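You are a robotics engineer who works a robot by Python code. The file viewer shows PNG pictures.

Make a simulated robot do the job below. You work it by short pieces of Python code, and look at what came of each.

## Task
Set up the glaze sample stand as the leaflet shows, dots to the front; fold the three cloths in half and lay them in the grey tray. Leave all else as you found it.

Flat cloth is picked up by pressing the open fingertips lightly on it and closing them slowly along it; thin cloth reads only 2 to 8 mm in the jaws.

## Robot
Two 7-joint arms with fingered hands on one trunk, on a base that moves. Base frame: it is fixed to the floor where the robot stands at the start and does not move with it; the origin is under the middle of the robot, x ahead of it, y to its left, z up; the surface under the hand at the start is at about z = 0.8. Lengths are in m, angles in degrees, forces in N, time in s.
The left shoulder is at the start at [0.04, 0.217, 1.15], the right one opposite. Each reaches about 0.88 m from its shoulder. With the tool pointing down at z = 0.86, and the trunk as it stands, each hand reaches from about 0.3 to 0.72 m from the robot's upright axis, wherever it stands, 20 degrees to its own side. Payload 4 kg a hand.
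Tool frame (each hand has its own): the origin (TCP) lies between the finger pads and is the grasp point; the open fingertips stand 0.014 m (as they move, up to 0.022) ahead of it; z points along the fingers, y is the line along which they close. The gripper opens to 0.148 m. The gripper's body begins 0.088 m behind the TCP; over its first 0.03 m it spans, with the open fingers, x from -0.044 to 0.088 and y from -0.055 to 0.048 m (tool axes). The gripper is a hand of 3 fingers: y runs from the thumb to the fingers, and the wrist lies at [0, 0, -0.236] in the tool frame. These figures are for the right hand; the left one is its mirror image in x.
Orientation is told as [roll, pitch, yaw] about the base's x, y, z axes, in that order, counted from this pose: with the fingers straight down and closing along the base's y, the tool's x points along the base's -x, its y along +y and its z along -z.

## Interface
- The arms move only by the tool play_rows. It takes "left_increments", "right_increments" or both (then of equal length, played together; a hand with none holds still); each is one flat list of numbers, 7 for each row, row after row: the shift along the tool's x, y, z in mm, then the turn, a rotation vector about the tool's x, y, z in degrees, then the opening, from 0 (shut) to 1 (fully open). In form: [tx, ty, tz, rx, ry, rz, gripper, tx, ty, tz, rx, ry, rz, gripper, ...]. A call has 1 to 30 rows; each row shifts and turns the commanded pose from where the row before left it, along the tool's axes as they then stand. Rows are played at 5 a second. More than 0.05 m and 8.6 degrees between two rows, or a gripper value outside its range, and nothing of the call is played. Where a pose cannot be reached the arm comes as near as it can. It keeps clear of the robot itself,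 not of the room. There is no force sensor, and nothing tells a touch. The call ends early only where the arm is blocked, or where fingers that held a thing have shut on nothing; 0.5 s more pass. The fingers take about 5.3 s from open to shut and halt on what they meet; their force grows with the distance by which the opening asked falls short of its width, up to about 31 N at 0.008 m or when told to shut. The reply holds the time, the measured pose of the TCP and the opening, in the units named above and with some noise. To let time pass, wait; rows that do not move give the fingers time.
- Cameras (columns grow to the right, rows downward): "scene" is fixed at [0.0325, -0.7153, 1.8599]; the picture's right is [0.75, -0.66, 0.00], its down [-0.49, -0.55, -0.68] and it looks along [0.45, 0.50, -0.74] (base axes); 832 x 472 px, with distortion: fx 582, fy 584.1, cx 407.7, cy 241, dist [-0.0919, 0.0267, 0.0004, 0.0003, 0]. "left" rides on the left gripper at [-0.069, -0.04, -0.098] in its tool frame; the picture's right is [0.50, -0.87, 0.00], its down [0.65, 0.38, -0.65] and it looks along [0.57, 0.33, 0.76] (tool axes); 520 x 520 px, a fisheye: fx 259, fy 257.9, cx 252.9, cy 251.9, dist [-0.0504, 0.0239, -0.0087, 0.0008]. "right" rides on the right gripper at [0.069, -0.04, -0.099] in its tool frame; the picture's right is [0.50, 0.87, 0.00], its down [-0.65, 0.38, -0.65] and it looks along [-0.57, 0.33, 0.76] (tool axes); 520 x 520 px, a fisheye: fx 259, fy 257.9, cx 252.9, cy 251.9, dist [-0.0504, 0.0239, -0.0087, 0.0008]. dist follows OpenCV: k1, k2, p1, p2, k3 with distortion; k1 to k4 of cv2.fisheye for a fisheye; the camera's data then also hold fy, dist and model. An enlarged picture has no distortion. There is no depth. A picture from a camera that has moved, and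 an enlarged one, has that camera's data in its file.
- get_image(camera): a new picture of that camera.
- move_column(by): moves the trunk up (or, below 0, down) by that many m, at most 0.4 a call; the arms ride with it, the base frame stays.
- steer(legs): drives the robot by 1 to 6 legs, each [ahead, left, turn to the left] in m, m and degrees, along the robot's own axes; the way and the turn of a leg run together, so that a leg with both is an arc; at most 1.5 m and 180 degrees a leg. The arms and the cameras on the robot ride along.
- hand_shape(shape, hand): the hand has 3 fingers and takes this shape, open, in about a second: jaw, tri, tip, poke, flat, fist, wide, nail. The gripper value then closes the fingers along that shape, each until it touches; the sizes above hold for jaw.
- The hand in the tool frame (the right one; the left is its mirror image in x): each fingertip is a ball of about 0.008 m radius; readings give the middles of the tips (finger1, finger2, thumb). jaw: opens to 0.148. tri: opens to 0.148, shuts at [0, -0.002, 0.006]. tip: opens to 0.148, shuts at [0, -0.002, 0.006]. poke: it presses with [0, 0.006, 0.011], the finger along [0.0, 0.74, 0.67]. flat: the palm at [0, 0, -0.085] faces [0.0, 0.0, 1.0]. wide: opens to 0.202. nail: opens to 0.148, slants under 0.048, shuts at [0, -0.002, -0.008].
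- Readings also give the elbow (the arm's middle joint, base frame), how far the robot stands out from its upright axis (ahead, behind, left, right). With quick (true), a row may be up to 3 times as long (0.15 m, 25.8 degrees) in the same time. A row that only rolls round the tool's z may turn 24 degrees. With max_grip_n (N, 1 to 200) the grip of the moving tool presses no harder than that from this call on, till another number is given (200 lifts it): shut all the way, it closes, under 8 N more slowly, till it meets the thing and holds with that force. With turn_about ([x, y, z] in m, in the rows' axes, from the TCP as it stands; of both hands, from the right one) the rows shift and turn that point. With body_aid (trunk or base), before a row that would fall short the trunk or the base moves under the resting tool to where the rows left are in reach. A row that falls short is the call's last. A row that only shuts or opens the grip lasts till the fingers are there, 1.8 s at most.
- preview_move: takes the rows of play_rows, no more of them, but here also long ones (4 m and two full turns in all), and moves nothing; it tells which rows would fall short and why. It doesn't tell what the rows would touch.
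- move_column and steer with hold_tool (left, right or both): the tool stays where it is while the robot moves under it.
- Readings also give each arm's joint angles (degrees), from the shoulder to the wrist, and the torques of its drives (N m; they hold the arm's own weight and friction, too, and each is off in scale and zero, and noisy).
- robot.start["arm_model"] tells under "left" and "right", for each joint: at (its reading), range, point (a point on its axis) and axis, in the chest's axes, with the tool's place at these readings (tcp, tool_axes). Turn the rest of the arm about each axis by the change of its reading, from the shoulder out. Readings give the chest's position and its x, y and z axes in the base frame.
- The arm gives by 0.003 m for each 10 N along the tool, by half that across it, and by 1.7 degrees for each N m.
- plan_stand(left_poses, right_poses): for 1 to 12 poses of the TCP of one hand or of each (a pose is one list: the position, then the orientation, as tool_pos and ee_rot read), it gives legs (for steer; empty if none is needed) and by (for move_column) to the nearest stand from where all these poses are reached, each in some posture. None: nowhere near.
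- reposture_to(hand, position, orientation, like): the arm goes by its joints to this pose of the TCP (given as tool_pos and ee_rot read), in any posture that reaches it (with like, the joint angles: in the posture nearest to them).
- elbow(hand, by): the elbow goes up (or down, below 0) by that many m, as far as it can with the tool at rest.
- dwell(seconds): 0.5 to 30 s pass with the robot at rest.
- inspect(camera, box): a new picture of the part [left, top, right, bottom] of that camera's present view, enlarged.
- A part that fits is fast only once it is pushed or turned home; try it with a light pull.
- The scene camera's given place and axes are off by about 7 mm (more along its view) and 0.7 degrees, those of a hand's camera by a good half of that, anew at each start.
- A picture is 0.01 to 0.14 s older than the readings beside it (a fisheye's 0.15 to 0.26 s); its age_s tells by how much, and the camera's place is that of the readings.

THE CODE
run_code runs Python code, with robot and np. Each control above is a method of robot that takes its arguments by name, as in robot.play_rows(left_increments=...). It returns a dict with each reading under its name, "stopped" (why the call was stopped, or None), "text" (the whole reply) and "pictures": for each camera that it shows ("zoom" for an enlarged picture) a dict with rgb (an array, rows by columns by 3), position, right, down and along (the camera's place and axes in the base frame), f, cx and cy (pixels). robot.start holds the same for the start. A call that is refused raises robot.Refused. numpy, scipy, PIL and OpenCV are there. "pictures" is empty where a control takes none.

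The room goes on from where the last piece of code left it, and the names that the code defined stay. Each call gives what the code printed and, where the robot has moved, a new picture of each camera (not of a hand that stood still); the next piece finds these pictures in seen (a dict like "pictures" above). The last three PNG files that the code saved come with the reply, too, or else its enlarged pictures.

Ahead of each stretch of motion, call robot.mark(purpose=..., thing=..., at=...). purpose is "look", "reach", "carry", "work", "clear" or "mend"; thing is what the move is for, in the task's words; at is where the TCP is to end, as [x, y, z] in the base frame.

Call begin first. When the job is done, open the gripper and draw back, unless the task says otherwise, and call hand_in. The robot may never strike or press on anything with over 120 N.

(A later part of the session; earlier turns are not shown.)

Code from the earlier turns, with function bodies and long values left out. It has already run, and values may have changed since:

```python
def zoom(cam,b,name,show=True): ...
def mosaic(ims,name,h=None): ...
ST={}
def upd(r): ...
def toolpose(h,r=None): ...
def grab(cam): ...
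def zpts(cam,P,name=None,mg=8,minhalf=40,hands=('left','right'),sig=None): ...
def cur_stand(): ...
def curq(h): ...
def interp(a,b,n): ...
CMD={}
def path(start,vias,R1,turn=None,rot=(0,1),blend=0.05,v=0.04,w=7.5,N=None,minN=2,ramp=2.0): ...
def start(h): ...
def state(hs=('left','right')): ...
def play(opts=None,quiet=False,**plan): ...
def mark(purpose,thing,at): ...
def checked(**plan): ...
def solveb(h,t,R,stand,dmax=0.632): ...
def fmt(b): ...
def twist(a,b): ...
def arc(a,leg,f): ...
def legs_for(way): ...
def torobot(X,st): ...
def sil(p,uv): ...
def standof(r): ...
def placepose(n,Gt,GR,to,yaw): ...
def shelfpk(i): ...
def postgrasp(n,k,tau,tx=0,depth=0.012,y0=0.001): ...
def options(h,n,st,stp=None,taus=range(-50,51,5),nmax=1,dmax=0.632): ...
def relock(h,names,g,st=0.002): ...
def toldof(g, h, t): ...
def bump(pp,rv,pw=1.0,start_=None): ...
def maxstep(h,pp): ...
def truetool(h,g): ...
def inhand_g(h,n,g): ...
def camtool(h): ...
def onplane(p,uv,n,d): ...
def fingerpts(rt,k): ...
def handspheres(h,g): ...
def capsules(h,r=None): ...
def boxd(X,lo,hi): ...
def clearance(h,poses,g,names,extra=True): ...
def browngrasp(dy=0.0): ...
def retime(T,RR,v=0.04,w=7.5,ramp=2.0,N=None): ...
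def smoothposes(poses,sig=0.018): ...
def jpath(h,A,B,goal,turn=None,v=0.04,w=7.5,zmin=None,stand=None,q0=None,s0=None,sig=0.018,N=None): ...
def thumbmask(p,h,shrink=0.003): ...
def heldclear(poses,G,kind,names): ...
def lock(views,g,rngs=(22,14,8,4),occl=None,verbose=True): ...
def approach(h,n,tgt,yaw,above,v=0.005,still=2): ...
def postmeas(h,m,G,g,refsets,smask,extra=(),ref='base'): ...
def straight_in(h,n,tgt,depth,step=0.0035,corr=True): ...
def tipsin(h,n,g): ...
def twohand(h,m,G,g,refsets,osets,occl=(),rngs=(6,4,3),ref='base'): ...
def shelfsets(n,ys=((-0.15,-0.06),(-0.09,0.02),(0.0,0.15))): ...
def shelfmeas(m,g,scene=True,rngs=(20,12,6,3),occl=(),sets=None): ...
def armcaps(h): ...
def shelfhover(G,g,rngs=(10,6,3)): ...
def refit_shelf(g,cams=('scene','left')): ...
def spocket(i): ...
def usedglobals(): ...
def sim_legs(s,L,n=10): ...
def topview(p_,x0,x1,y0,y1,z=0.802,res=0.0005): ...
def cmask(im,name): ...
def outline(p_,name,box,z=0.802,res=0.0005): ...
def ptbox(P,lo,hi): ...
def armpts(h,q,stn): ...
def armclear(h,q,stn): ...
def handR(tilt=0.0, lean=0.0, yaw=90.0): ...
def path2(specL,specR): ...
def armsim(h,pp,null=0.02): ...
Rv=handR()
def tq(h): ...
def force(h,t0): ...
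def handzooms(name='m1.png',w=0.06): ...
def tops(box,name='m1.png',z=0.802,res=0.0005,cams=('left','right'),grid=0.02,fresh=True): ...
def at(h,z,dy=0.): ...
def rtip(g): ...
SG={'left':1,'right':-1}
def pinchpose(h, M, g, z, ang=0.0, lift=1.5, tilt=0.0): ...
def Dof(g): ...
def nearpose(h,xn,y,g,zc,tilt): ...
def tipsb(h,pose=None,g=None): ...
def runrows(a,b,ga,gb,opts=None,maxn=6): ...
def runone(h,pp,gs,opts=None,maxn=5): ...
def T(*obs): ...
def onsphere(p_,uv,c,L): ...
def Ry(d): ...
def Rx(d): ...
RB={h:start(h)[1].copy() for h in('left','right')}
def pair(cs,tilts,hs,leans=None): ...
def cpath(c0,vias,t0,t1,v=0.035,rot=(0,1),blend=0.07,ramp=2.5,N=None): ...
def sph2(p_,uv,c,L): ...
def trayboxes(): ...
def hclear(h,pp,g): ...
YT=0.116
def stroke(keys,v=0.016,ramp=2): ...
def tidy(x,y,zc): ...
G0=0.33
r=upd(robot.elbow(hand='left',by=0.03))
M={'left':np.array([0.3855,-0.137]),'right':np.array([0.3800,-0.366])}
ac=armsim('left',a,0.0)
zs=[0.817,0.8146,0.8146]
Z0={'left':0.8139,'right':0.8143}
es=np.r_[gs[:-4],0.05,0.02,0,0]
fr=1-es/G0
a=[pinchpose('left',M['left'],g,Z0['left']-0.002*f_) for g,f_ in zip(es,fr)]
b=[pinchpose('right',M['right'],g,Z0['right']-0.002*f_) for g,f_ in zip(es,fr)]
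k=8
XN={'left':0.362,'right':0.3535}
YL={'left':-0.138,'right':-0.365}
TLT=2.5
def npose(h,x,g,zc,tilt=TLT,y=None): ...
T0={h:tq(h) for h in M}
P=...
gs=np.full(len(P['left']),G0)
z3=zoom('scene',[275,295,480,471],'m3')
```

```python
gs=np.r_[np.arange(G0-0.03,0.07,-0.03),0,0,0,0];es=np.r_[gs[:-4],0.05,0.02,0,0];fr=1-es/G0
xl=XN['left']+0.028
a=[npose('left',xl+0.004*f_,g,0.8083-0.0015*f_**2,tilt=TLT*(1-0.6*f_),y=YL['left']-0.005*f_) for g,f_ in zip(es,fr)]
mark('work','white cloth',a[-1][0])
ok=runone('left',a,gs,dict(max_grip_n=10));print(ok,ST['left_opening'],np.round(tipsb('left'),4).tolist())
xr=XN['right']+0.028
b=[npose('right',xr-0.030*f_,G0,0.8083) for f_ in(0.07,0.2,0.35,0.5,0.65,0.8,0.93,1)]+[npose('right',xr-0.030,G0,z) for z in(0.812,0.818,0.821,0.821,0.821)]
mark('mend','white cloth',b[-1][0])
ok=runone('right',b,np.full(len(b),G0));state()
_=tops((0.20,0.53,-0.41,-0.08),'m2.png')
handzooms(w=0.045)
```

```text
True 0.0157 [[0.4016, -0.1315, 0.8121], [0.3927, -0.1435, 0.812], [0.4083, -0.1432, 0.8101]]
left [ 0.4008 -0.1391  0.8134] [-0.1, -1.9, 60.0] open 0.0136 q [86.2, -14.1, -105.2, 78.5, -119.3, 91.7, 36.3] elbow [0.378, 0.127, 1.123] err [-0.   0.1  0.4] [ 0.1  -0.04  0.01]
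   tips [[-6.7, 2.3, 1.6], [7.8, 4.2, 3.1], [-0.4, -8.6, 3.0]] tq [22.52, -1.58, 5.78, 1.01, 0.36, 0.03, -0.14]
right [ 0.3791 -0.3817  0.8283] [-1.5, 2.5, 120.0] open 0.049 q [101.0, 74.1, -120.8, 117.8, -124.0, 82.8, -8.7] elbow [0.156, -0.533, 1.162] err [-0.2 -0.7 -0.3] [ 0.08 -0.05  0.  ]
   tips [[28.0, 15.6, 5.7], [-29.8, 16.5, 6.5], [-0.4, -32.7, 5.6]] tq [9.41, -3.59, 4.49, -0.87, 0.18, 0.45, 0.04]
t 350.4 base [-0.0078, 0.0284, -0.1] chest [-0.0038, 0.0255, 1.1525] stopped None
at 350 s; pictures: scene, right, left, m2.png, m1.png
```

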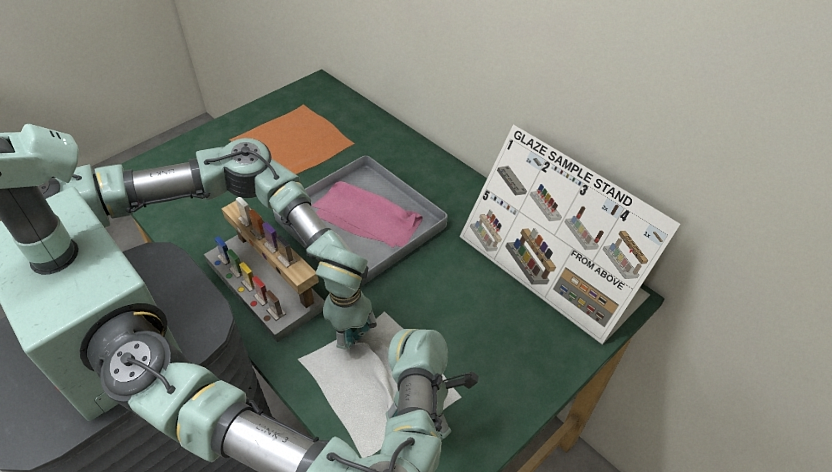

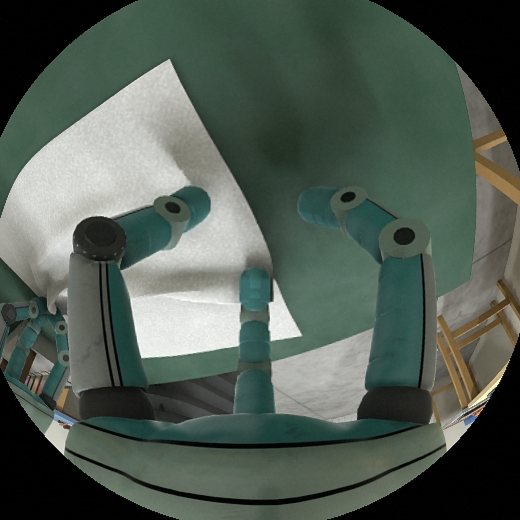

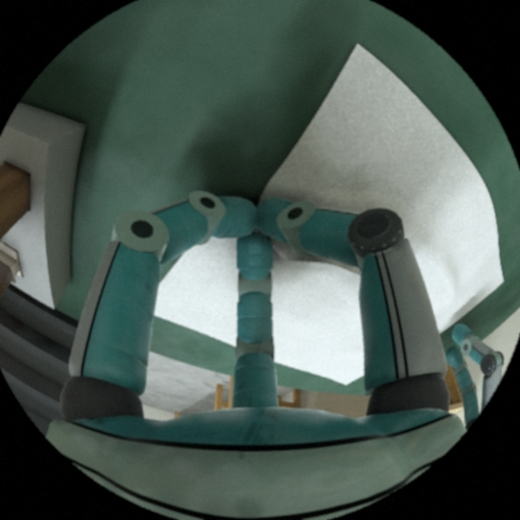

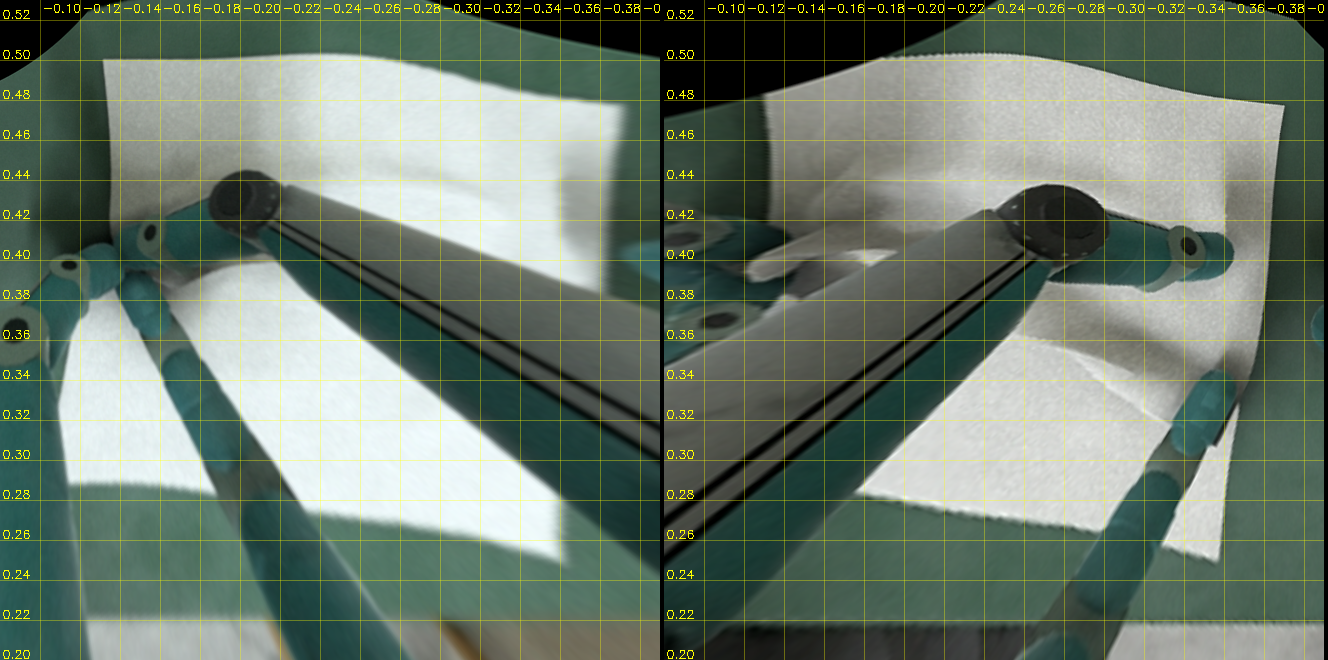

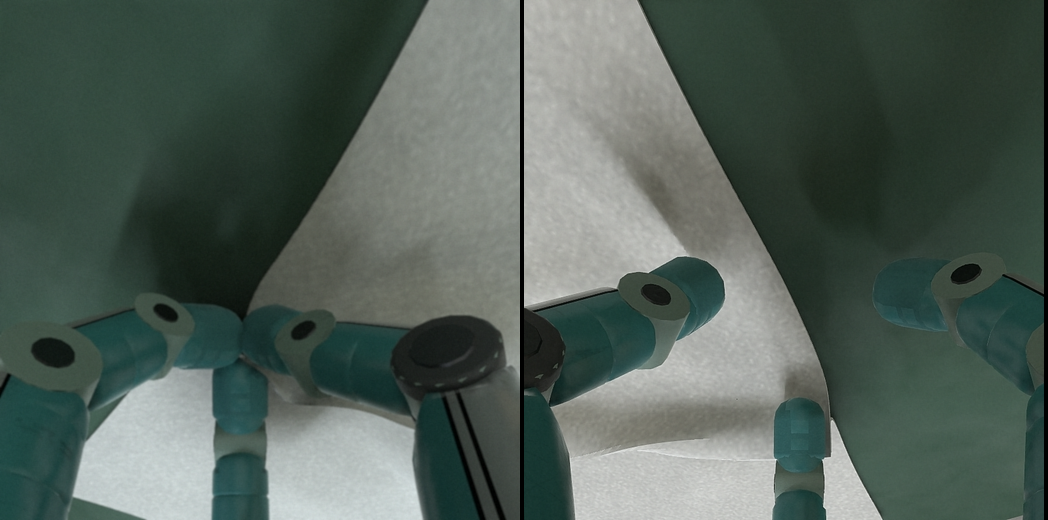

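```python
def fpose(h,x,y,g,zc,tilt=-3.):
    t,R=pinchpose(h,[x,y],g,0.85,tilt=tilt);return t+np.array([x,y,zc])-tipsb(h,(t,R),g)[2],R
CMD['right']=toolpose('right');ta,Ra=start('right')
t1,R1=fpose('right',0.459,-0.371,G0,0.815)
b=path((ta,Ra),[t1+[-0.012,0,0.007],t1],R1,v=0.018,blend=0.008,ramp=1.2)+[fpose('right',0.459,-0.371,G0,z) for z in(0.811,0.8083)]
b+=[fpose('right',0.459+0.036*f_,-0.371+0.004*f_,G0,0.8083) for f_ in(0.06,0.2,0.37,0.54,0.71,0.86,0.96,1)]+[fpose('right',0.495,-0.367,G0,z) for z in(0.813,0.821)]
t2,R2=npose('right',0.362,G0,0.822,y=-0.362)
b+=path(b[-1],[t2+[0.02,0,0.003],t2],R2,v=0.025,blend=0.01,ramp=1.2)+[(t2,R2)]*2
print(len(b),maxstep('right',b));checked(right=(b,G0))
mark('mend','white cloth',fpose('right',0.495,-0.367,G0,0.8083)[0])
ok=runone('right',b,np.full(len(b),G0));state()
_=tops((0.20,0.53,-0.41,-0.08),'m2.png')
handzooms(w=0.06)
```

```text
24 (np.float64(20.3378978881791), np.float64(1.4477619141281484))
sim right: margin 29 selfclear 0.208 err 0.0000 q [  83.   73.  -98.  115. -128.   91.  -14.]
preview 24 rows: every row is in reach
right fingertips at the last pose, as now bent (base frame): [[0.39, -0.41, 0.825], [0.361, -0.361, 0.822], [0.419, -0.362, 0.824]]
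left [ 0.4008 -0.1391  0.8134] [-0.1, -1.9, 60.0] open 0.0129 q [86.3, -14.1, -105.1, 78.5, -119.3, 91.8, 36.3] elbow [0.378, 0.127, 1.122] err [-0.   0.1  0.4] [ 0.1  -0.04  0.01]
   tips [[-6.7, 2.3, 1.6], [7.8, 4.2, 3.1], [-0.4, -8.6, 3.0]] tq [22.11, -0.89, 4.7, 1.08, 0.31, 0.01, -0.23]
right [ 0.3899 -0.3774  0.8293] [-1.3, 2.3, 120.0] open 0.0493 q [101.2, 72.0, -120.9, 116.0, -122.6, 82.5, -8.8] elbow [0.168, -0.528, 1.164] err [ 0.1  0.6 -0.3] [ 0.16  0.22 -0.01]
   tips [[28.0, 15.6, 5.7], [-27.6, 15.2, 6.1], [-0.4, -32.7, 5.6]] tq [10.01, -4.06, 4.37, -0.81, 0.24, 0.45, 0.02]
t 355.5 base [-0.0078, 0.0284, -0.1] chest [-0.0037, 0.0255, 1.152] stopped None
at 356 s; pictures: scene, right, m2.png, m1.png
```

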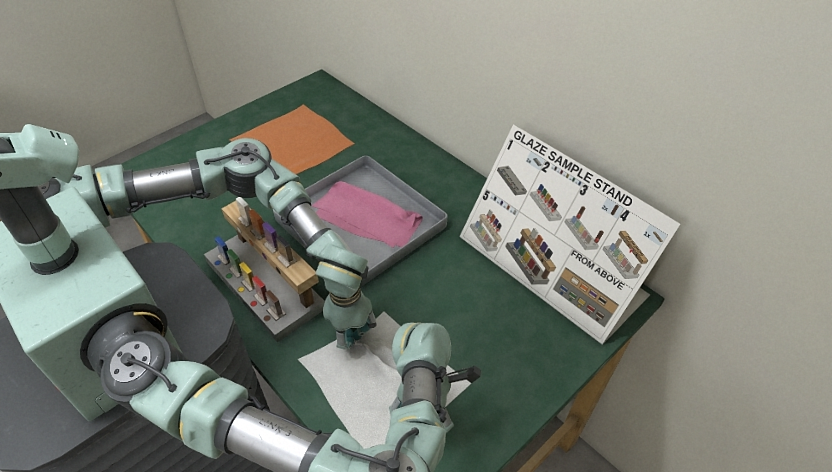

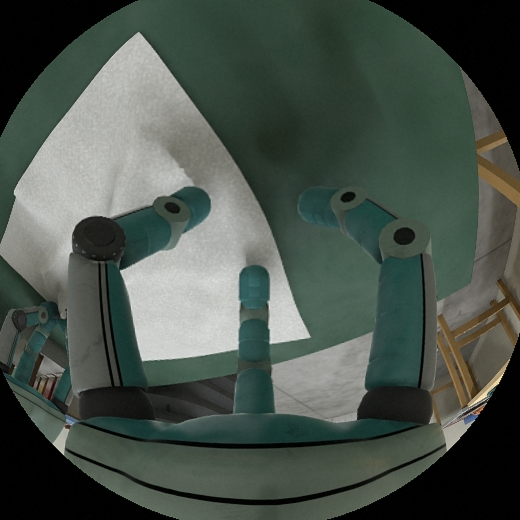

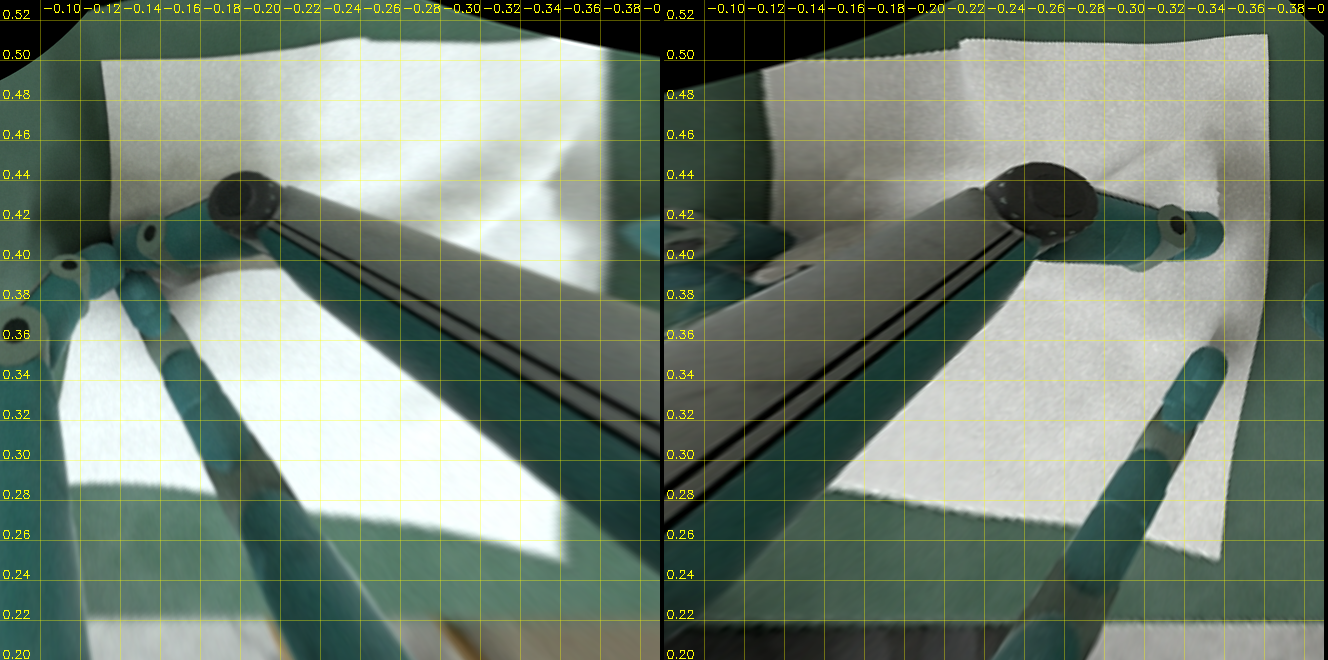

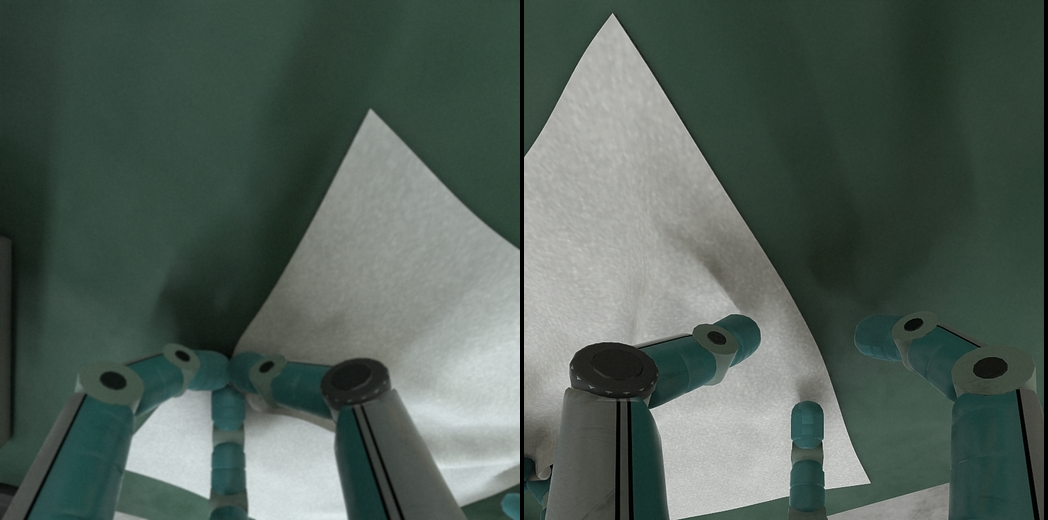

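```python
CMD['right']=toolpose('right')
b=[npose('right',x,G0,z,y=y) for x,y,z in((0.358,-0.361,0.818),(0.355,-0.360,0.813),(0.355,-0.360,0.8095),(0.355,-0.360,0.8080),(0.355,-0.360,0.8080))]
b+=[npose('right',0.355+0.029*f_,G0,0.8080,y=-0.360-0.003*f_) for f_ in(0.07,0.2,0.35,0.5,0.65,0.8,0.93,1,1)]
mark('work','white cloth',b[-1][0])
ok=runone('right',b,np.full(len(b),G0));print(np.round(tipsb('right'),4).tolist())
_=tops((0.20,0.53,-0.41,-0.08),'m2.png')
handzooms(w=0.045)
```

```text
[[0.4115, -0.4029, 0.8118], [0.3915, -0.3675, 0.8108], [0.4344, -0.3678, 0.8123]]
at 359 s; pictures: scene, right, m2.png, m1.png
```

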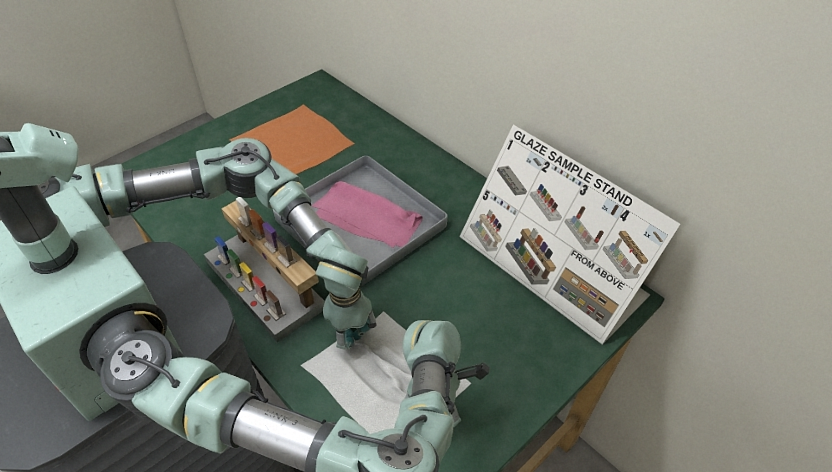

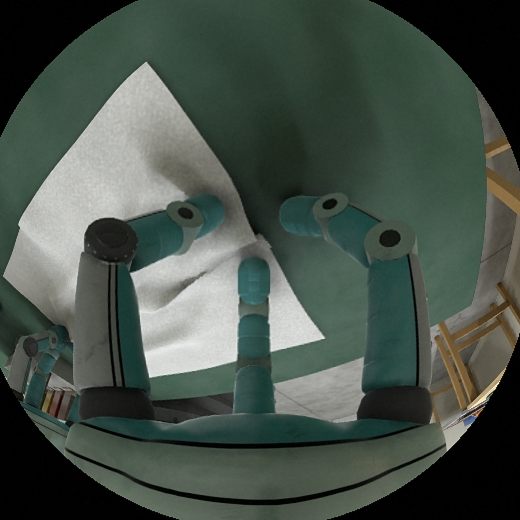

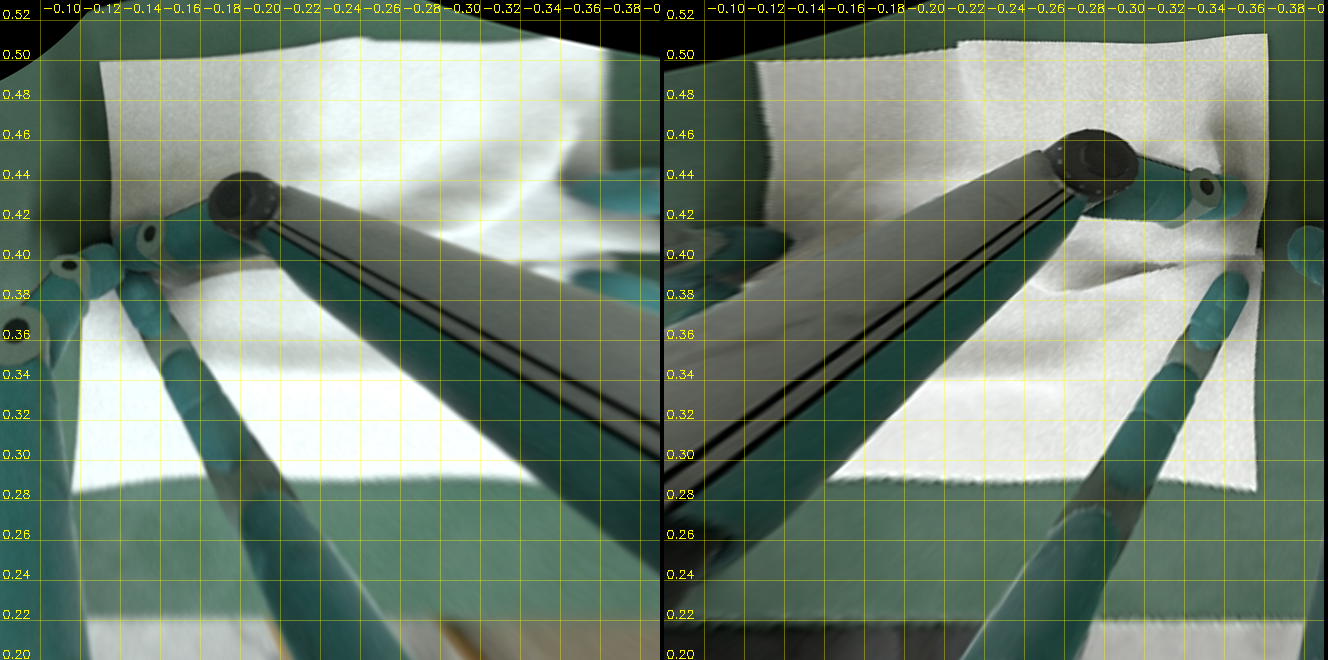

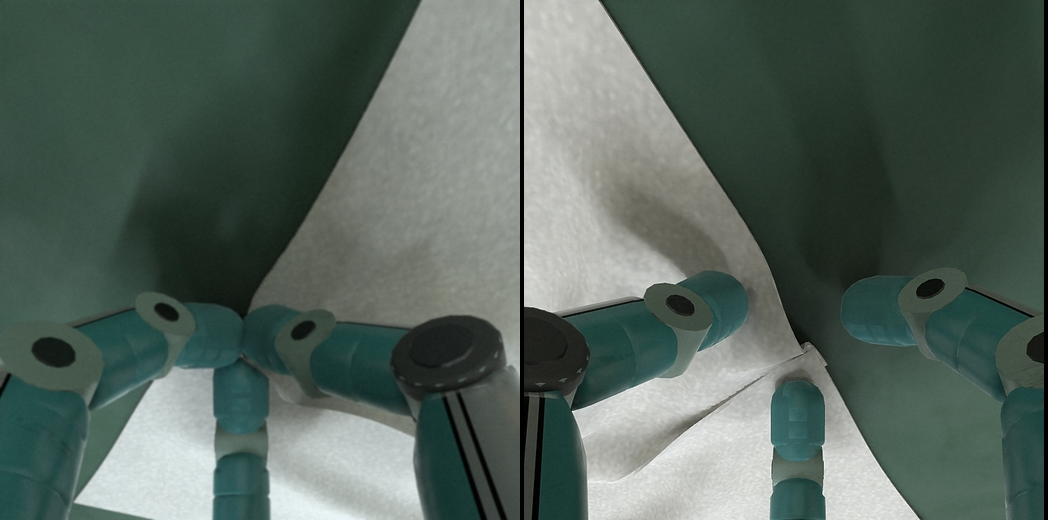

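```python
import inspect as _ins
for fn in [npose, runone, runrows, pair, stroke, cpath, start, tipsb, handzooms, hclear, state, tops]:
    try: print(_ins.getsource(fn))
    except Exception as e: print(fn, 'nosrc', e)
state()
print(tipsb('right'), tipsb('left'))
```

```text
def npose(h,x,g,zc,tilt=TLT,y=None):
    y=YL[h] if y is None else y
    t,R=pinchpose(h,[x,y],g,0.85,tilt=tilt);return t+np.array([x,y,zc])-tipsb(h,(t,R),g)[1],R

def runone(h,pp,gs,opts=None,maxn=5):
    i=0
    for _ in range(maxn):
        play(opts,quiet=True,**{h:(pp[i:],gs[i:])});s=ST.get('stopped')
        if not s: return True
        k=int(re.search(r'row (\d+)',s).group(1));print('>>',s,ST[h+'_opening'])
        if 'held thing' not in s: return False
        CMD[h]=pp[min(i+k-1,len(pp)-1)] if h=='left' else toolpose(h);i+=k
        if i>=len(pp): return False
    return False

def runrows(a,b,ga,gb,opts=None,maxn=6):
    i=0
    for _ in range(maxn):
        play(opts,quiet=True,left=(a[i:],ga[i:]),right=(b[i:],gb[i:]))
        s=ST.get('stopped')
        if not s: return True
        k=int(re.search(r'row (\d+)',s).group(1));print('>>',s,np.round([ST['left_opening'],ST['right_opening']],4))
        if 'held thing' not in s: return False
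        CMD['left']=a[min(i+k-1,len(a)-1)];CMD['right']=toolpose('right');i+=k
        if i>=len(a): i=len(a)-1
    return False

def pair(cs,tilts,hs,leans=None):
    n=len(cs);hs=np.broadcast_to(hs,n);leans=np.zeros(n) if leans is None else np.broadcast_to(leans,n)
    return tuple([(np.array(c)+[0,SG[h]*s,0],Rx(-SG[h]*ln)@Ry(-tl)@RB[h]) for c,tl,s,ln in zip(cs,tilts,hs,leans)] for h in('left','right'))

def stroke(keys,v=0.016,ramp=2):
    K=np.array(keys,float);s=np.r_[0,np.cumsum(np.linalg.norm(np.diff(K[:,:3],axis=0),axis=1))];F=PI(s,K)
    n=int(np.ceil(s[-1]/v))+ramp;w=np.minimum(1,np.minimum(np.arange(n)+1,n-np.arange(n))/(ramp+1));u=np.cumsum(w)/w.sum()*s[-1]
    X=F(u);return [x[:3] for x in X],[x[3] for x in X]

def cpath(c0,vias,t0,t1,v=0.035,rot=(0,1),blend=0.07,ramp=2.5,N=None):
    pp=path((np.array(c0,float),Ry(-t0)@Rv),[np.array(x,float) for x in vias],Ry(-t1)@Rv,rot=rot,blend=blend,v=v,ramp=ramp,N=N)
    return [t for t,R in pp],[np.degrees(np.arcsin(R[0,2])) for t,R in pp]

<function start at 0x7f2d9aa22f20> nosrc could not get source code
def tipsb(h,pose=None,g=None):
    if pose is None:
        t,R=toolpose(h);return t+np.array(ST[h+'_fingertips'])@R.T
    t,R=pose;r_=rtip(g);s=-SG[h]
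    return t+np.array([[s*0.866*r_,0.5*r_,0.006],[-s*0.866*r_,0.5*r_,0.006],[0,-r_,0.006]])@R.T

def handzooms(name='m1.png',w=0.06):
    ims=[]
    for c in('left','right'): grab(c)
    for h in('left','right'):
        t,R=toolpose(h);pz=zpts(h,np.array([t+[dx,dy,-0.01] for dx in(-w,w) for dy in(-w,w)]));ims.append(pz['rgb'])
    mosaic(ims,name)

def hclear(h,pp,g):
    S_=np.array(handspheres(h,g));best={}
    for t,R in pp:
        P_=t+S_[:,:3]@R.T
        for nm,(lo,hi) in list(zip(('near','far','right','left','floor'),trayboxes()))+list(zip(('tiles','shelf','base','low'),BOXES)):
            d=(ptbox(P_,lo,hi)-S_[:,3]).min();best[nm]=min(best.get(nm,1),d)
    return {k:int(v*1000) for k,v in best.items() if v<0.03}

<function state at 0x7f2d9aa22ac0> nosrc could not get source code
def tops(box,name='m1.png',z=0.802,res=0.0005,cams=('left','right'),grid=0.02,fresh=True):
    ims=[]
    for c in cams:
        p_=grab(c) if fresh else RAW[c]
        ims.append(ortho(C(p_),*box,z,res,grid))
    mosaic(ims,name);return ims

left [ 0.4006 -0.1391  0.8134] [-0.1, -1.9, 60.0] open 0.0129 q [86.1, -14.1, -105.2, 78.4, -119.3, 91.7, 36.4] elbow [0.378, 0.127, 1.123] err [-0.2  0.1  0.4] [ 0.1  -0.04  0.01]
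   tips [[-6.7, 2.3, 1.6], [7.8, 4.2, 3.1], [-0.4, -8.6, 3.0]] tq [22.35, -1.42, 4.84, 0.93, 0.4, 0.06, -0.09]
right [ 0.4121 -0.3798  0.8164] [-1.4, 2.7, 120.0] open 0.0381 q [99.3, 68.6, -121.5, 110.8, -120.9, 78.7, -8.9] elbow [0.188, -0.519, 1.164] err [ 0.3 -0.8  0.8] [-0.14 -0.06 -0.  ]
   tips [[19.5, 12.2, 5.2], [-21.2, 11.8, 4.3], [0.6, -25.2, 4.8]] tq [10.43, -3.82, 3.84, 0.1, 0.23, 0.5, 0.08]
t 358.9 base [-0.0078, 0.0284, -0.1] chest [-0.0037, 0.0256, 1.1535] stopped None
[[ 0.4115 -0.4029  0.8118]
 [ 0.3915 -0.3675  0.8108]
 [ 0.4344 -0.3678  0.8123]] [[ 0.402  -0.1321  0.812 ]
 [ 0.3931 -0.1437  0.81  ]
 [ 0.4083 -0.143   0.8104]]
at 359 s; pictures: none, as the robot has not moved
```

```python
handzooms('m1.png')
tops((0.26,0.54,-0.42,-0.08),'m2.png')
print(CMD['right'][0], CMD['left'][0])
for g in [0.33,0.27,0.24,0.21,0.15,0.09,0.05,0]:
    print(g, rtip(g), npose('right',0.39,g,0.8083,y=-0.365)[0].round(4))
```

```text
[ 0.4118 -0.379   0.8156] [ 0.4008 -0.1392  0.813 ]
0.33 0.032420000000000004 [ 0.4178 -0.381   0.8159]
0.27 0.02798 [ 0.4139 -0.3788  0.8157]
0.24 0.025759999999999998 [ 0.412  -0.3777  0.8156]
0.21 0.02354 [ 0.4101 -0.3766  0.8155]
0.15 0.0191 [ 0.4063 -0.3744  0.8153]
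0.09 0.01466 [ 0.4024 -0.3722  0.815 ]
0.05 0.0117 [ 0.3999 -0.3707  0.8149]
0 0.008 [ 0.3967 -0.3688  0.8147]
at 359 s; pictures: m1.png, m2.png
```

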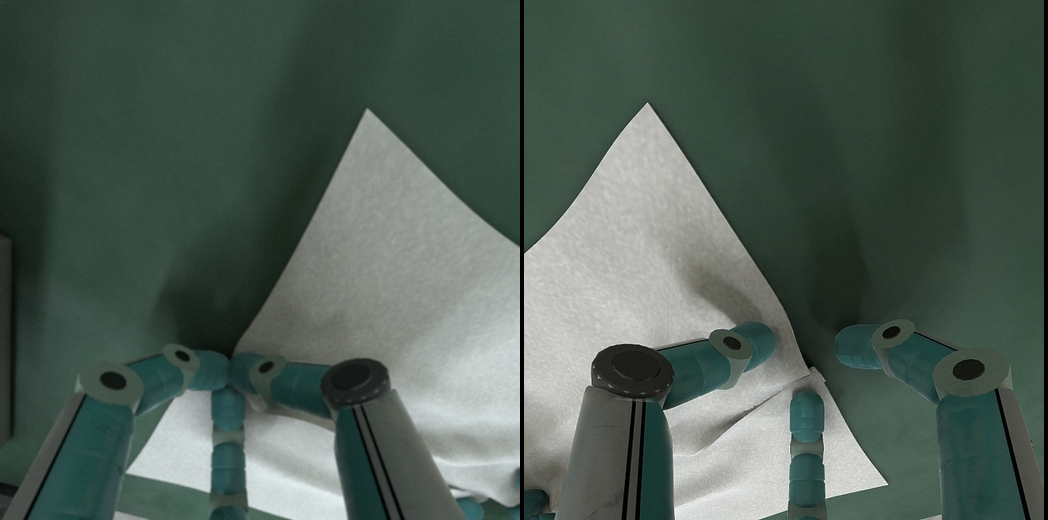

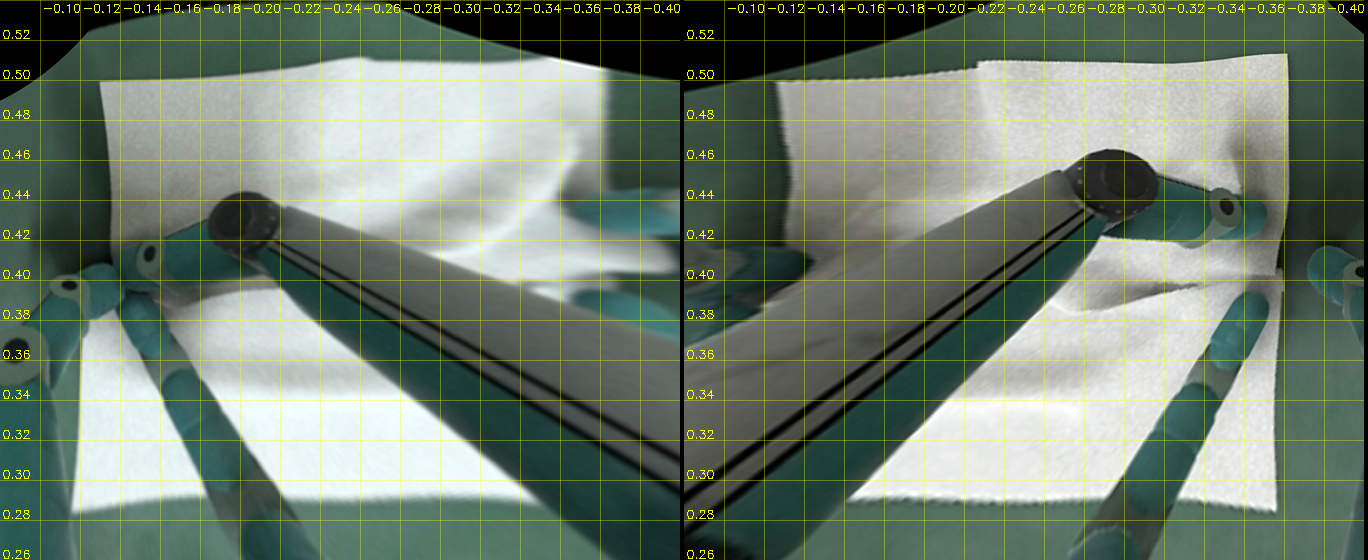

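```python
gs=np.r_[np.arange(0.24,0.07,-0.03),0,0,0,0];es=gs.copy();es[-4:]=[0.05,0.02,0,0]
fs=(0.24-es)/0.24
b=[npose('right',0.390+0.003*f,g,0.8083-0.0015*f**2,tilt=TLT*(1-0.6*f),y=-0.3663+0.003*f) for g,f in zip(es,fs)]
print(np.round([t for t,R in b],4))
mark('reach','white cloth',b[-1][0])
print(runone('right',b,list(gs),dict(max_grip_n=10)))
state()
handzooms('m1.png')
tops((0.26,0.54,-0.42,-0.08),'m2.png')
```

```text
[[ 0.412  -0.379   0.8156]
 [ 0.4105 -0.3775  0.8154]
 [ 0.409  -0.376   0.8152]
 [ 0.4075 -0.3745  0.8149]
 [ 0.4059 -0.3731  0.8146]
 [ 0.4044 -0.3716  0.8142]
 [ 0.4024 -0.3696  0.8137]
 [ 0.4008 -0.3681  0.8133]
 [ 0.3998 -0.3671  0.813 ]
 [ 0.3998 -0.3671  0.813 ]]
True
left [ 0.4006 -0.1391  0.8134] [-0.1, -1.9, 60.0] open 0.0129 q [86.1, -14.1, -105.2, 78.4, -119.3, 91.7, 36.4] elbow [0.378, 0.127, 1.123] err [-0.2  0.1  0.4] [ 0.1  -0.04  0.01]
   tips [[-6.7, 2.3, 1.6], [7.8, 4.2, 3.1], [-0.4, -8.6, 3.0]] tq [21.99, -1.58, 5.93, 0.64, 0.41, 0.09, -0.17]
right [ 0.4001 -0.3674  0.8143] [-0.2, 2.0, 120.0] open 0.0101 q [98.9, 68.2, -121.5, 113.2, -121.5, 79.9, -6.6] elbow [0.19, -0.518, 1.163] err [ 0.3 -0.3  1.3] [-0.13 -0.17 -0.01]
   tips [[5.0, 1.9, 2.7], [-6.6, 3.9, 2.7], [0.1, -8.1, 3.2]] tq [8.54, -3.44, 3.71, 0.26, 0.43, 0.58, 0.08]
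t 361.6 base [-0.0078, 0.0284, -0.1] chest [-0.0037, 0.0256, 1.1535] stopped None
at 362 s; pictures: scene, right, m1.png, m2.png
```

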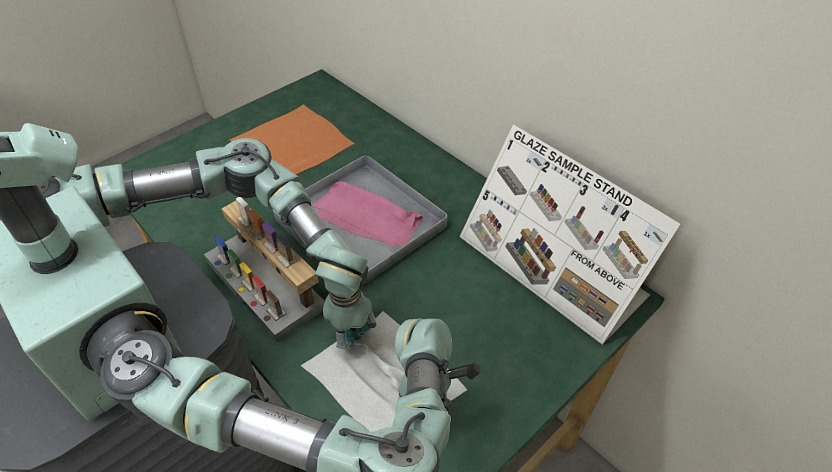

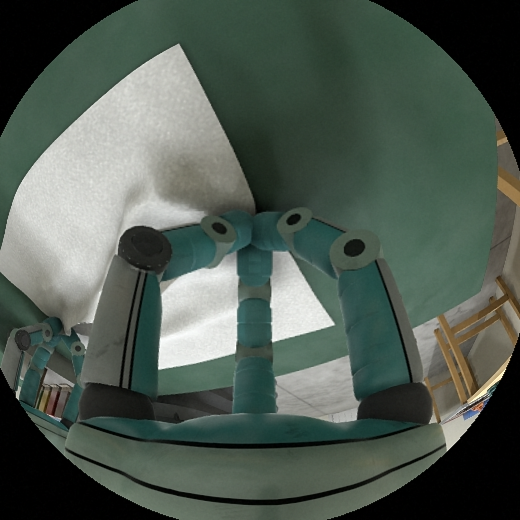

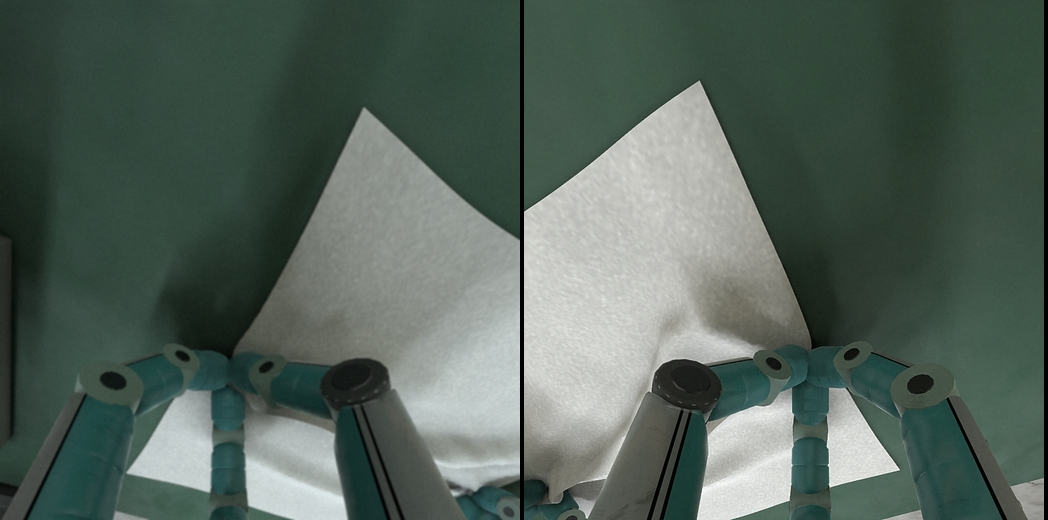

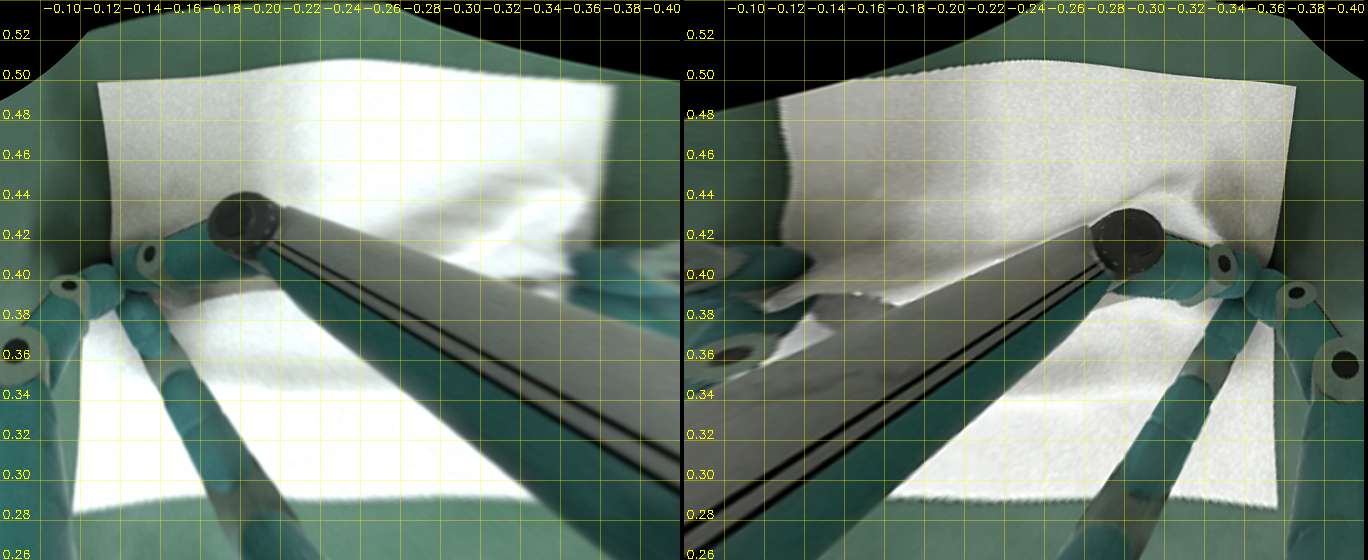

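```python
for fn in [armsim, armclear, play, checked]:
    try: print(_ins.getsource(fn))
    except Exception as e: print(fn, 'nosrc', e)
print(Rv.round(3), SG)
for h in('left','right'): print(h, start(h)[0], (start(h)[1]@handR(h,60 if h=='left' else 120).T).round(3) if False else start(h)[1].round(3))
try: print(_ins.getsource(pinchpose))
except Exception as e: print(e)
print(RB)
```

```text
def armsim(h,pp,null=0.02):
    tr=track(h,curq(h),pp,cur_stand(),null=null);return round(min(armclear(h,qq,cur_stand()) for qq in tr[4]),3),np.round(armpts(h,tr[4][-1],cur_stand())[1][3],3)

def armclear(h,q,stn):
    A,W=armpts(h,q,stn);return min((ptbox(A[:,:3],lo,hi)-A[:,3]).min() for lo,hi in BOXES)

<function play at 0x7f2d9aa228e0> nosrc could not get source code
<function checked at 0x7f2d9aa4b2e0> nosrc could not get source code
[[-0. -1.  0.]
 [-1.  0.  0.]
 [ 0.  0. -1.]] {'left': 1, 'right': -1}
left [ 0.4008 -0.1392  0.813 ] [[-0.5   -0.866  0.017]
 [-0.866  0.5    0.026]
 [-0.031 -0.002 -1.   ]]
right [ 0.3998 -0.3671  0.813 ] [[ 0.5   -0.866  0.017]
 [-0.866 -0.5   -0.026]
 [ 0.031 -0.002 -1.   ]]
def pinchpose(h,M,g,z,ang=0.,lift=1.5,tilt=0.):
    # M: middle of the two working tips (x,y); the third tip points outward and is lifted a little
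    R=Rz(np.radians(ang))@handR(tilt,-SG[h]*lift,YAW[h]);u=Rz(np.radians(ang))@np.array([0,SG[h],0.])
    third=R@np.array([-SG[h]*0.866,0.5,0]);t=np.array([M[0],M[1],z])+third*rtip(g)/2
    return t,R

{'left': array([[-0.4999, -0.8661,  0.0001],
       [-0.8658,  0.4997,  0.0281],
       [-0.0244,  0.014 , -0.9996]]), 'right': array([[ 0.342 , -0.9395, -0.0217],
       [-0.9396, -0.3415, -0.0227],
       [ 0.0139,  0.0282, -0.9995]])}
at 362 s; pictures: none, as the robot has not moved
```

```python
RB={h:start(h)[1] for h in('left','right')}
c0=(start('left')[0]+start('right')[0])/2;hs0=(start('left')[0][1]-start('right')[0][1])/2
print(c0,hs0)
dz=np.cumsum([0.004,0.006,0.009,0.013,0.017,0.02,0.022,0.022,0.02,0.016,0.011,0.005])
dx=np.r_[np.zeros(7),0.004,0.012,0.022,0.032,0.038]
cs=[c0+[x,0,z] for x,z in zip(dx,dz)];hs=np.interp(dz,[0,0.06],[hs0,0.110]);tl=np.zeros(len(cs))
a,b=pair(cs,tl,hs)
print(cs[-1])
for h,pp in(('left',a),('right',b)): print(h,armsim(h,pp,0.0),hclear(h,pp,0))
cs2,tl2=cpath(cs[-1],[(0.56,-0.235,0.99),(0.68,-0.03,0.99),(0.715,YT,0.965)],0,35,v=0.03)
a2,b2=pair(cs2,tl2,0.110)
keys=[(0.715,YT,0.965,35),(0.714,YT,0.935,35),(0.695,YT,0.919,34),(0.645,YT,0.912,27),(0.615,YT,0.900,21),(0.588,YT,0.879,16),(0.565,YT,0.853,12),(0.549,YT,0.833,10)]
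cs3,tl3=stroke(keys);a3,b3=pair(cs3,tl3,0.110)
for h,pp in(('left',a+a2),('right',b+b2),('left',a+a2+a3),('right',b+b2+b3)): print(h,armsim(h,pp,0.0),hclear(h,pp,0))
print(len(cs2),len(cs3))
```

```text
[ 0.4003 -0.2531  0.813 ] 0.1139882504806837
[ 0.4383 -0.2531  0.978 ]
left (np.float64(0.052), array([0.37 , 0.122, 1.231])) {}
right (np.float64(0.282), array([ 0.199, -0.507,  1.232])) {}
left (np.float64(0.052), array([0.362, 0.395, 1.195])) {}
right (np.float64(0.183), array([ 0.395, -0.196,  1.196])) {}
left (np.float64(0.052), array([0.346, 0.431, 1.157])) {'near': 17, 'left': 8, 'floor': 12}
right (np.float64(0.075), array([ 0.395, -0.231,  1.148])) {'near': 17, 'right': 10, 'floor': 12}
20 17
at 362 s; pictures: none, as the robot has not moved
```

```python
mark('work','white cloth',a[-1][0])
print(runrows(a,b,[0]*len(a),[0]*len(b),dict(max_grip_n=10),maxn=1))
state()
```

```text
STOPPED time: 363.8
left_tool_pos: [0.3999, -0.1422, 0.9011]
left_ee_rot: [0.0, -1.9, 60.0]
left_opening: 0.0129
left_shape: jaw
left_fingertips: [[-0.0069, 0.0026, 0.0033], [0.0078, 0.0042, 0.0031], [-0.0004, -0.0086, 0.003]]
left_joint angles: [95.8, -13.6, -99.8, 80.9, -113.6, 97.8, 33.9]
left_joint torques: [24.96, 0.61, 6.28, -0.83, 0.13, 0.09, -0.19]
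left_elbow: [0.379, 0.129, 1.184]
right_tool_pos: [0.3994, -0.3635, 0.9015]
right_ee_rot: [-0.2, 1.9, 120.0]
right_opening: 0.0
right_shape: jaw
right_fingertips: [[0.0061, 0.0036, 0.0063], [-0.0074, 0.0034, 0.0069], [-0.0003, -0.0069, 0.0055]]
right_joint angles: [110.5, 70.2, -118.5, 116.6, -118.6, 94.6, -13.7]
right_joint torques: [10.64, -6.52, 4.77, -1.12, 0.23, 0.58, 0.08]
right_elbow: [0.174, -0.523, 1.193]
left joints allow a turn about the tool's z of: [210.0, -160.0]
right joints allow a turn about the tool's z of: [190.0, -160.0]
trunk travel left (down, up): [-0.325, 0.181]
robot x, y, heading: [-0.0078, 0.0284, -0.1]
stands out: [0.5, 0.28, 0.28, 0.63]
chest position: [-0.004, 0.0256, 1.1535]
chest axes: [[1.0, -0.0028, -0.0037], [0.0028, 1.0, 0.0025], [0.0037, -0.0025, 1.0]]
stopped in row 7 (right hand): the held thing left the tool; the commanded pose is now the measured one
>> stopped in row 7 (right hand): the held thing left the tool; the commanded pose is now the measured one [0.0129 0.    ]
False
left [ 0.3999 -0.1422  0.9011] [0.0, -1.9, 60.0] open 0.0129 q [95.8, -13.6, -99.8, 80.9, -113.6, 97.8, 33.9] elbow [0.379, 0.129, 1.184] err [-0.4  1.  -2.9] [0.15 0.05 0.02]
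   tips [[-6.9, 2.6, 3.3], [7.8, 4.2, 3.1], [-0.4, -8.6, 3.0]] tq [24.96, 0.61, 6.28, -0.83, 0.13, 0.09, -0.19]
right [ 0.3994 -0.3635  0.9015] [-0.2, 1.9, 120.0] open 0.0 q [110.5, 70.2, -118.5, 116.6, -118.6, 94.6, -13.7] elbow [0.174, -0.523, 1.193] err [0. 0. 0.] [0. 0. 0.]
   tips [[6.1, 3.6, 6.3], [-7.4, 3.4, 6.9], [-0.3, -6.9, 5.5]] tq [10.64, -6.52, 4.77, -1.12, 0.23, 0.58, 0.08]
t 363.8 base [-0.0078, 0.0284, -0.1] chest [-0.004, 0.0256, 1.1535] stopped stopped in row 7 (right hand): the held thing left the tool; the commanded pose is now the measured one
at 364 s; pictures: scene, right, left
```

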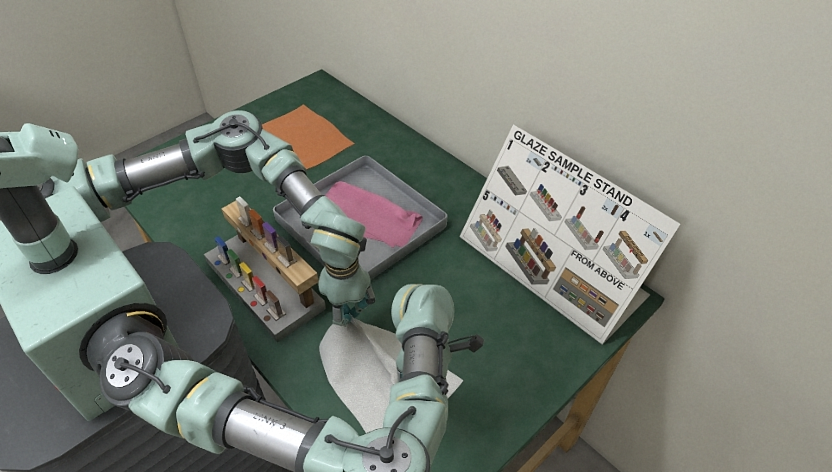

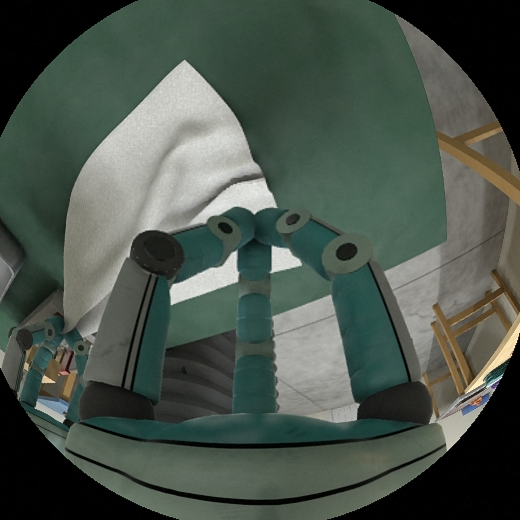

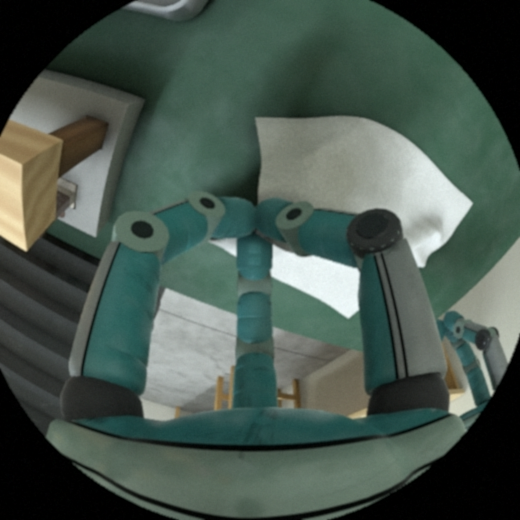

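```python
tops((0.26,0.54,-0.44,-0.08),'m2.png')
grab('right')
pz=zpts('right',np.array([[x,y,0.805] for x in(0.32,0.48) for y in(-0.27,-0.40)]))
pl=zpts('left',np.array([[x,y,0.805] for x in(0.30,0.50) for y in(-0.25,-0.40)]))
mosaic([pl['rgb'],pz['rgb']],'m1.png')
```

```text
at 364 s; pictures: m2.png, m1.png
```

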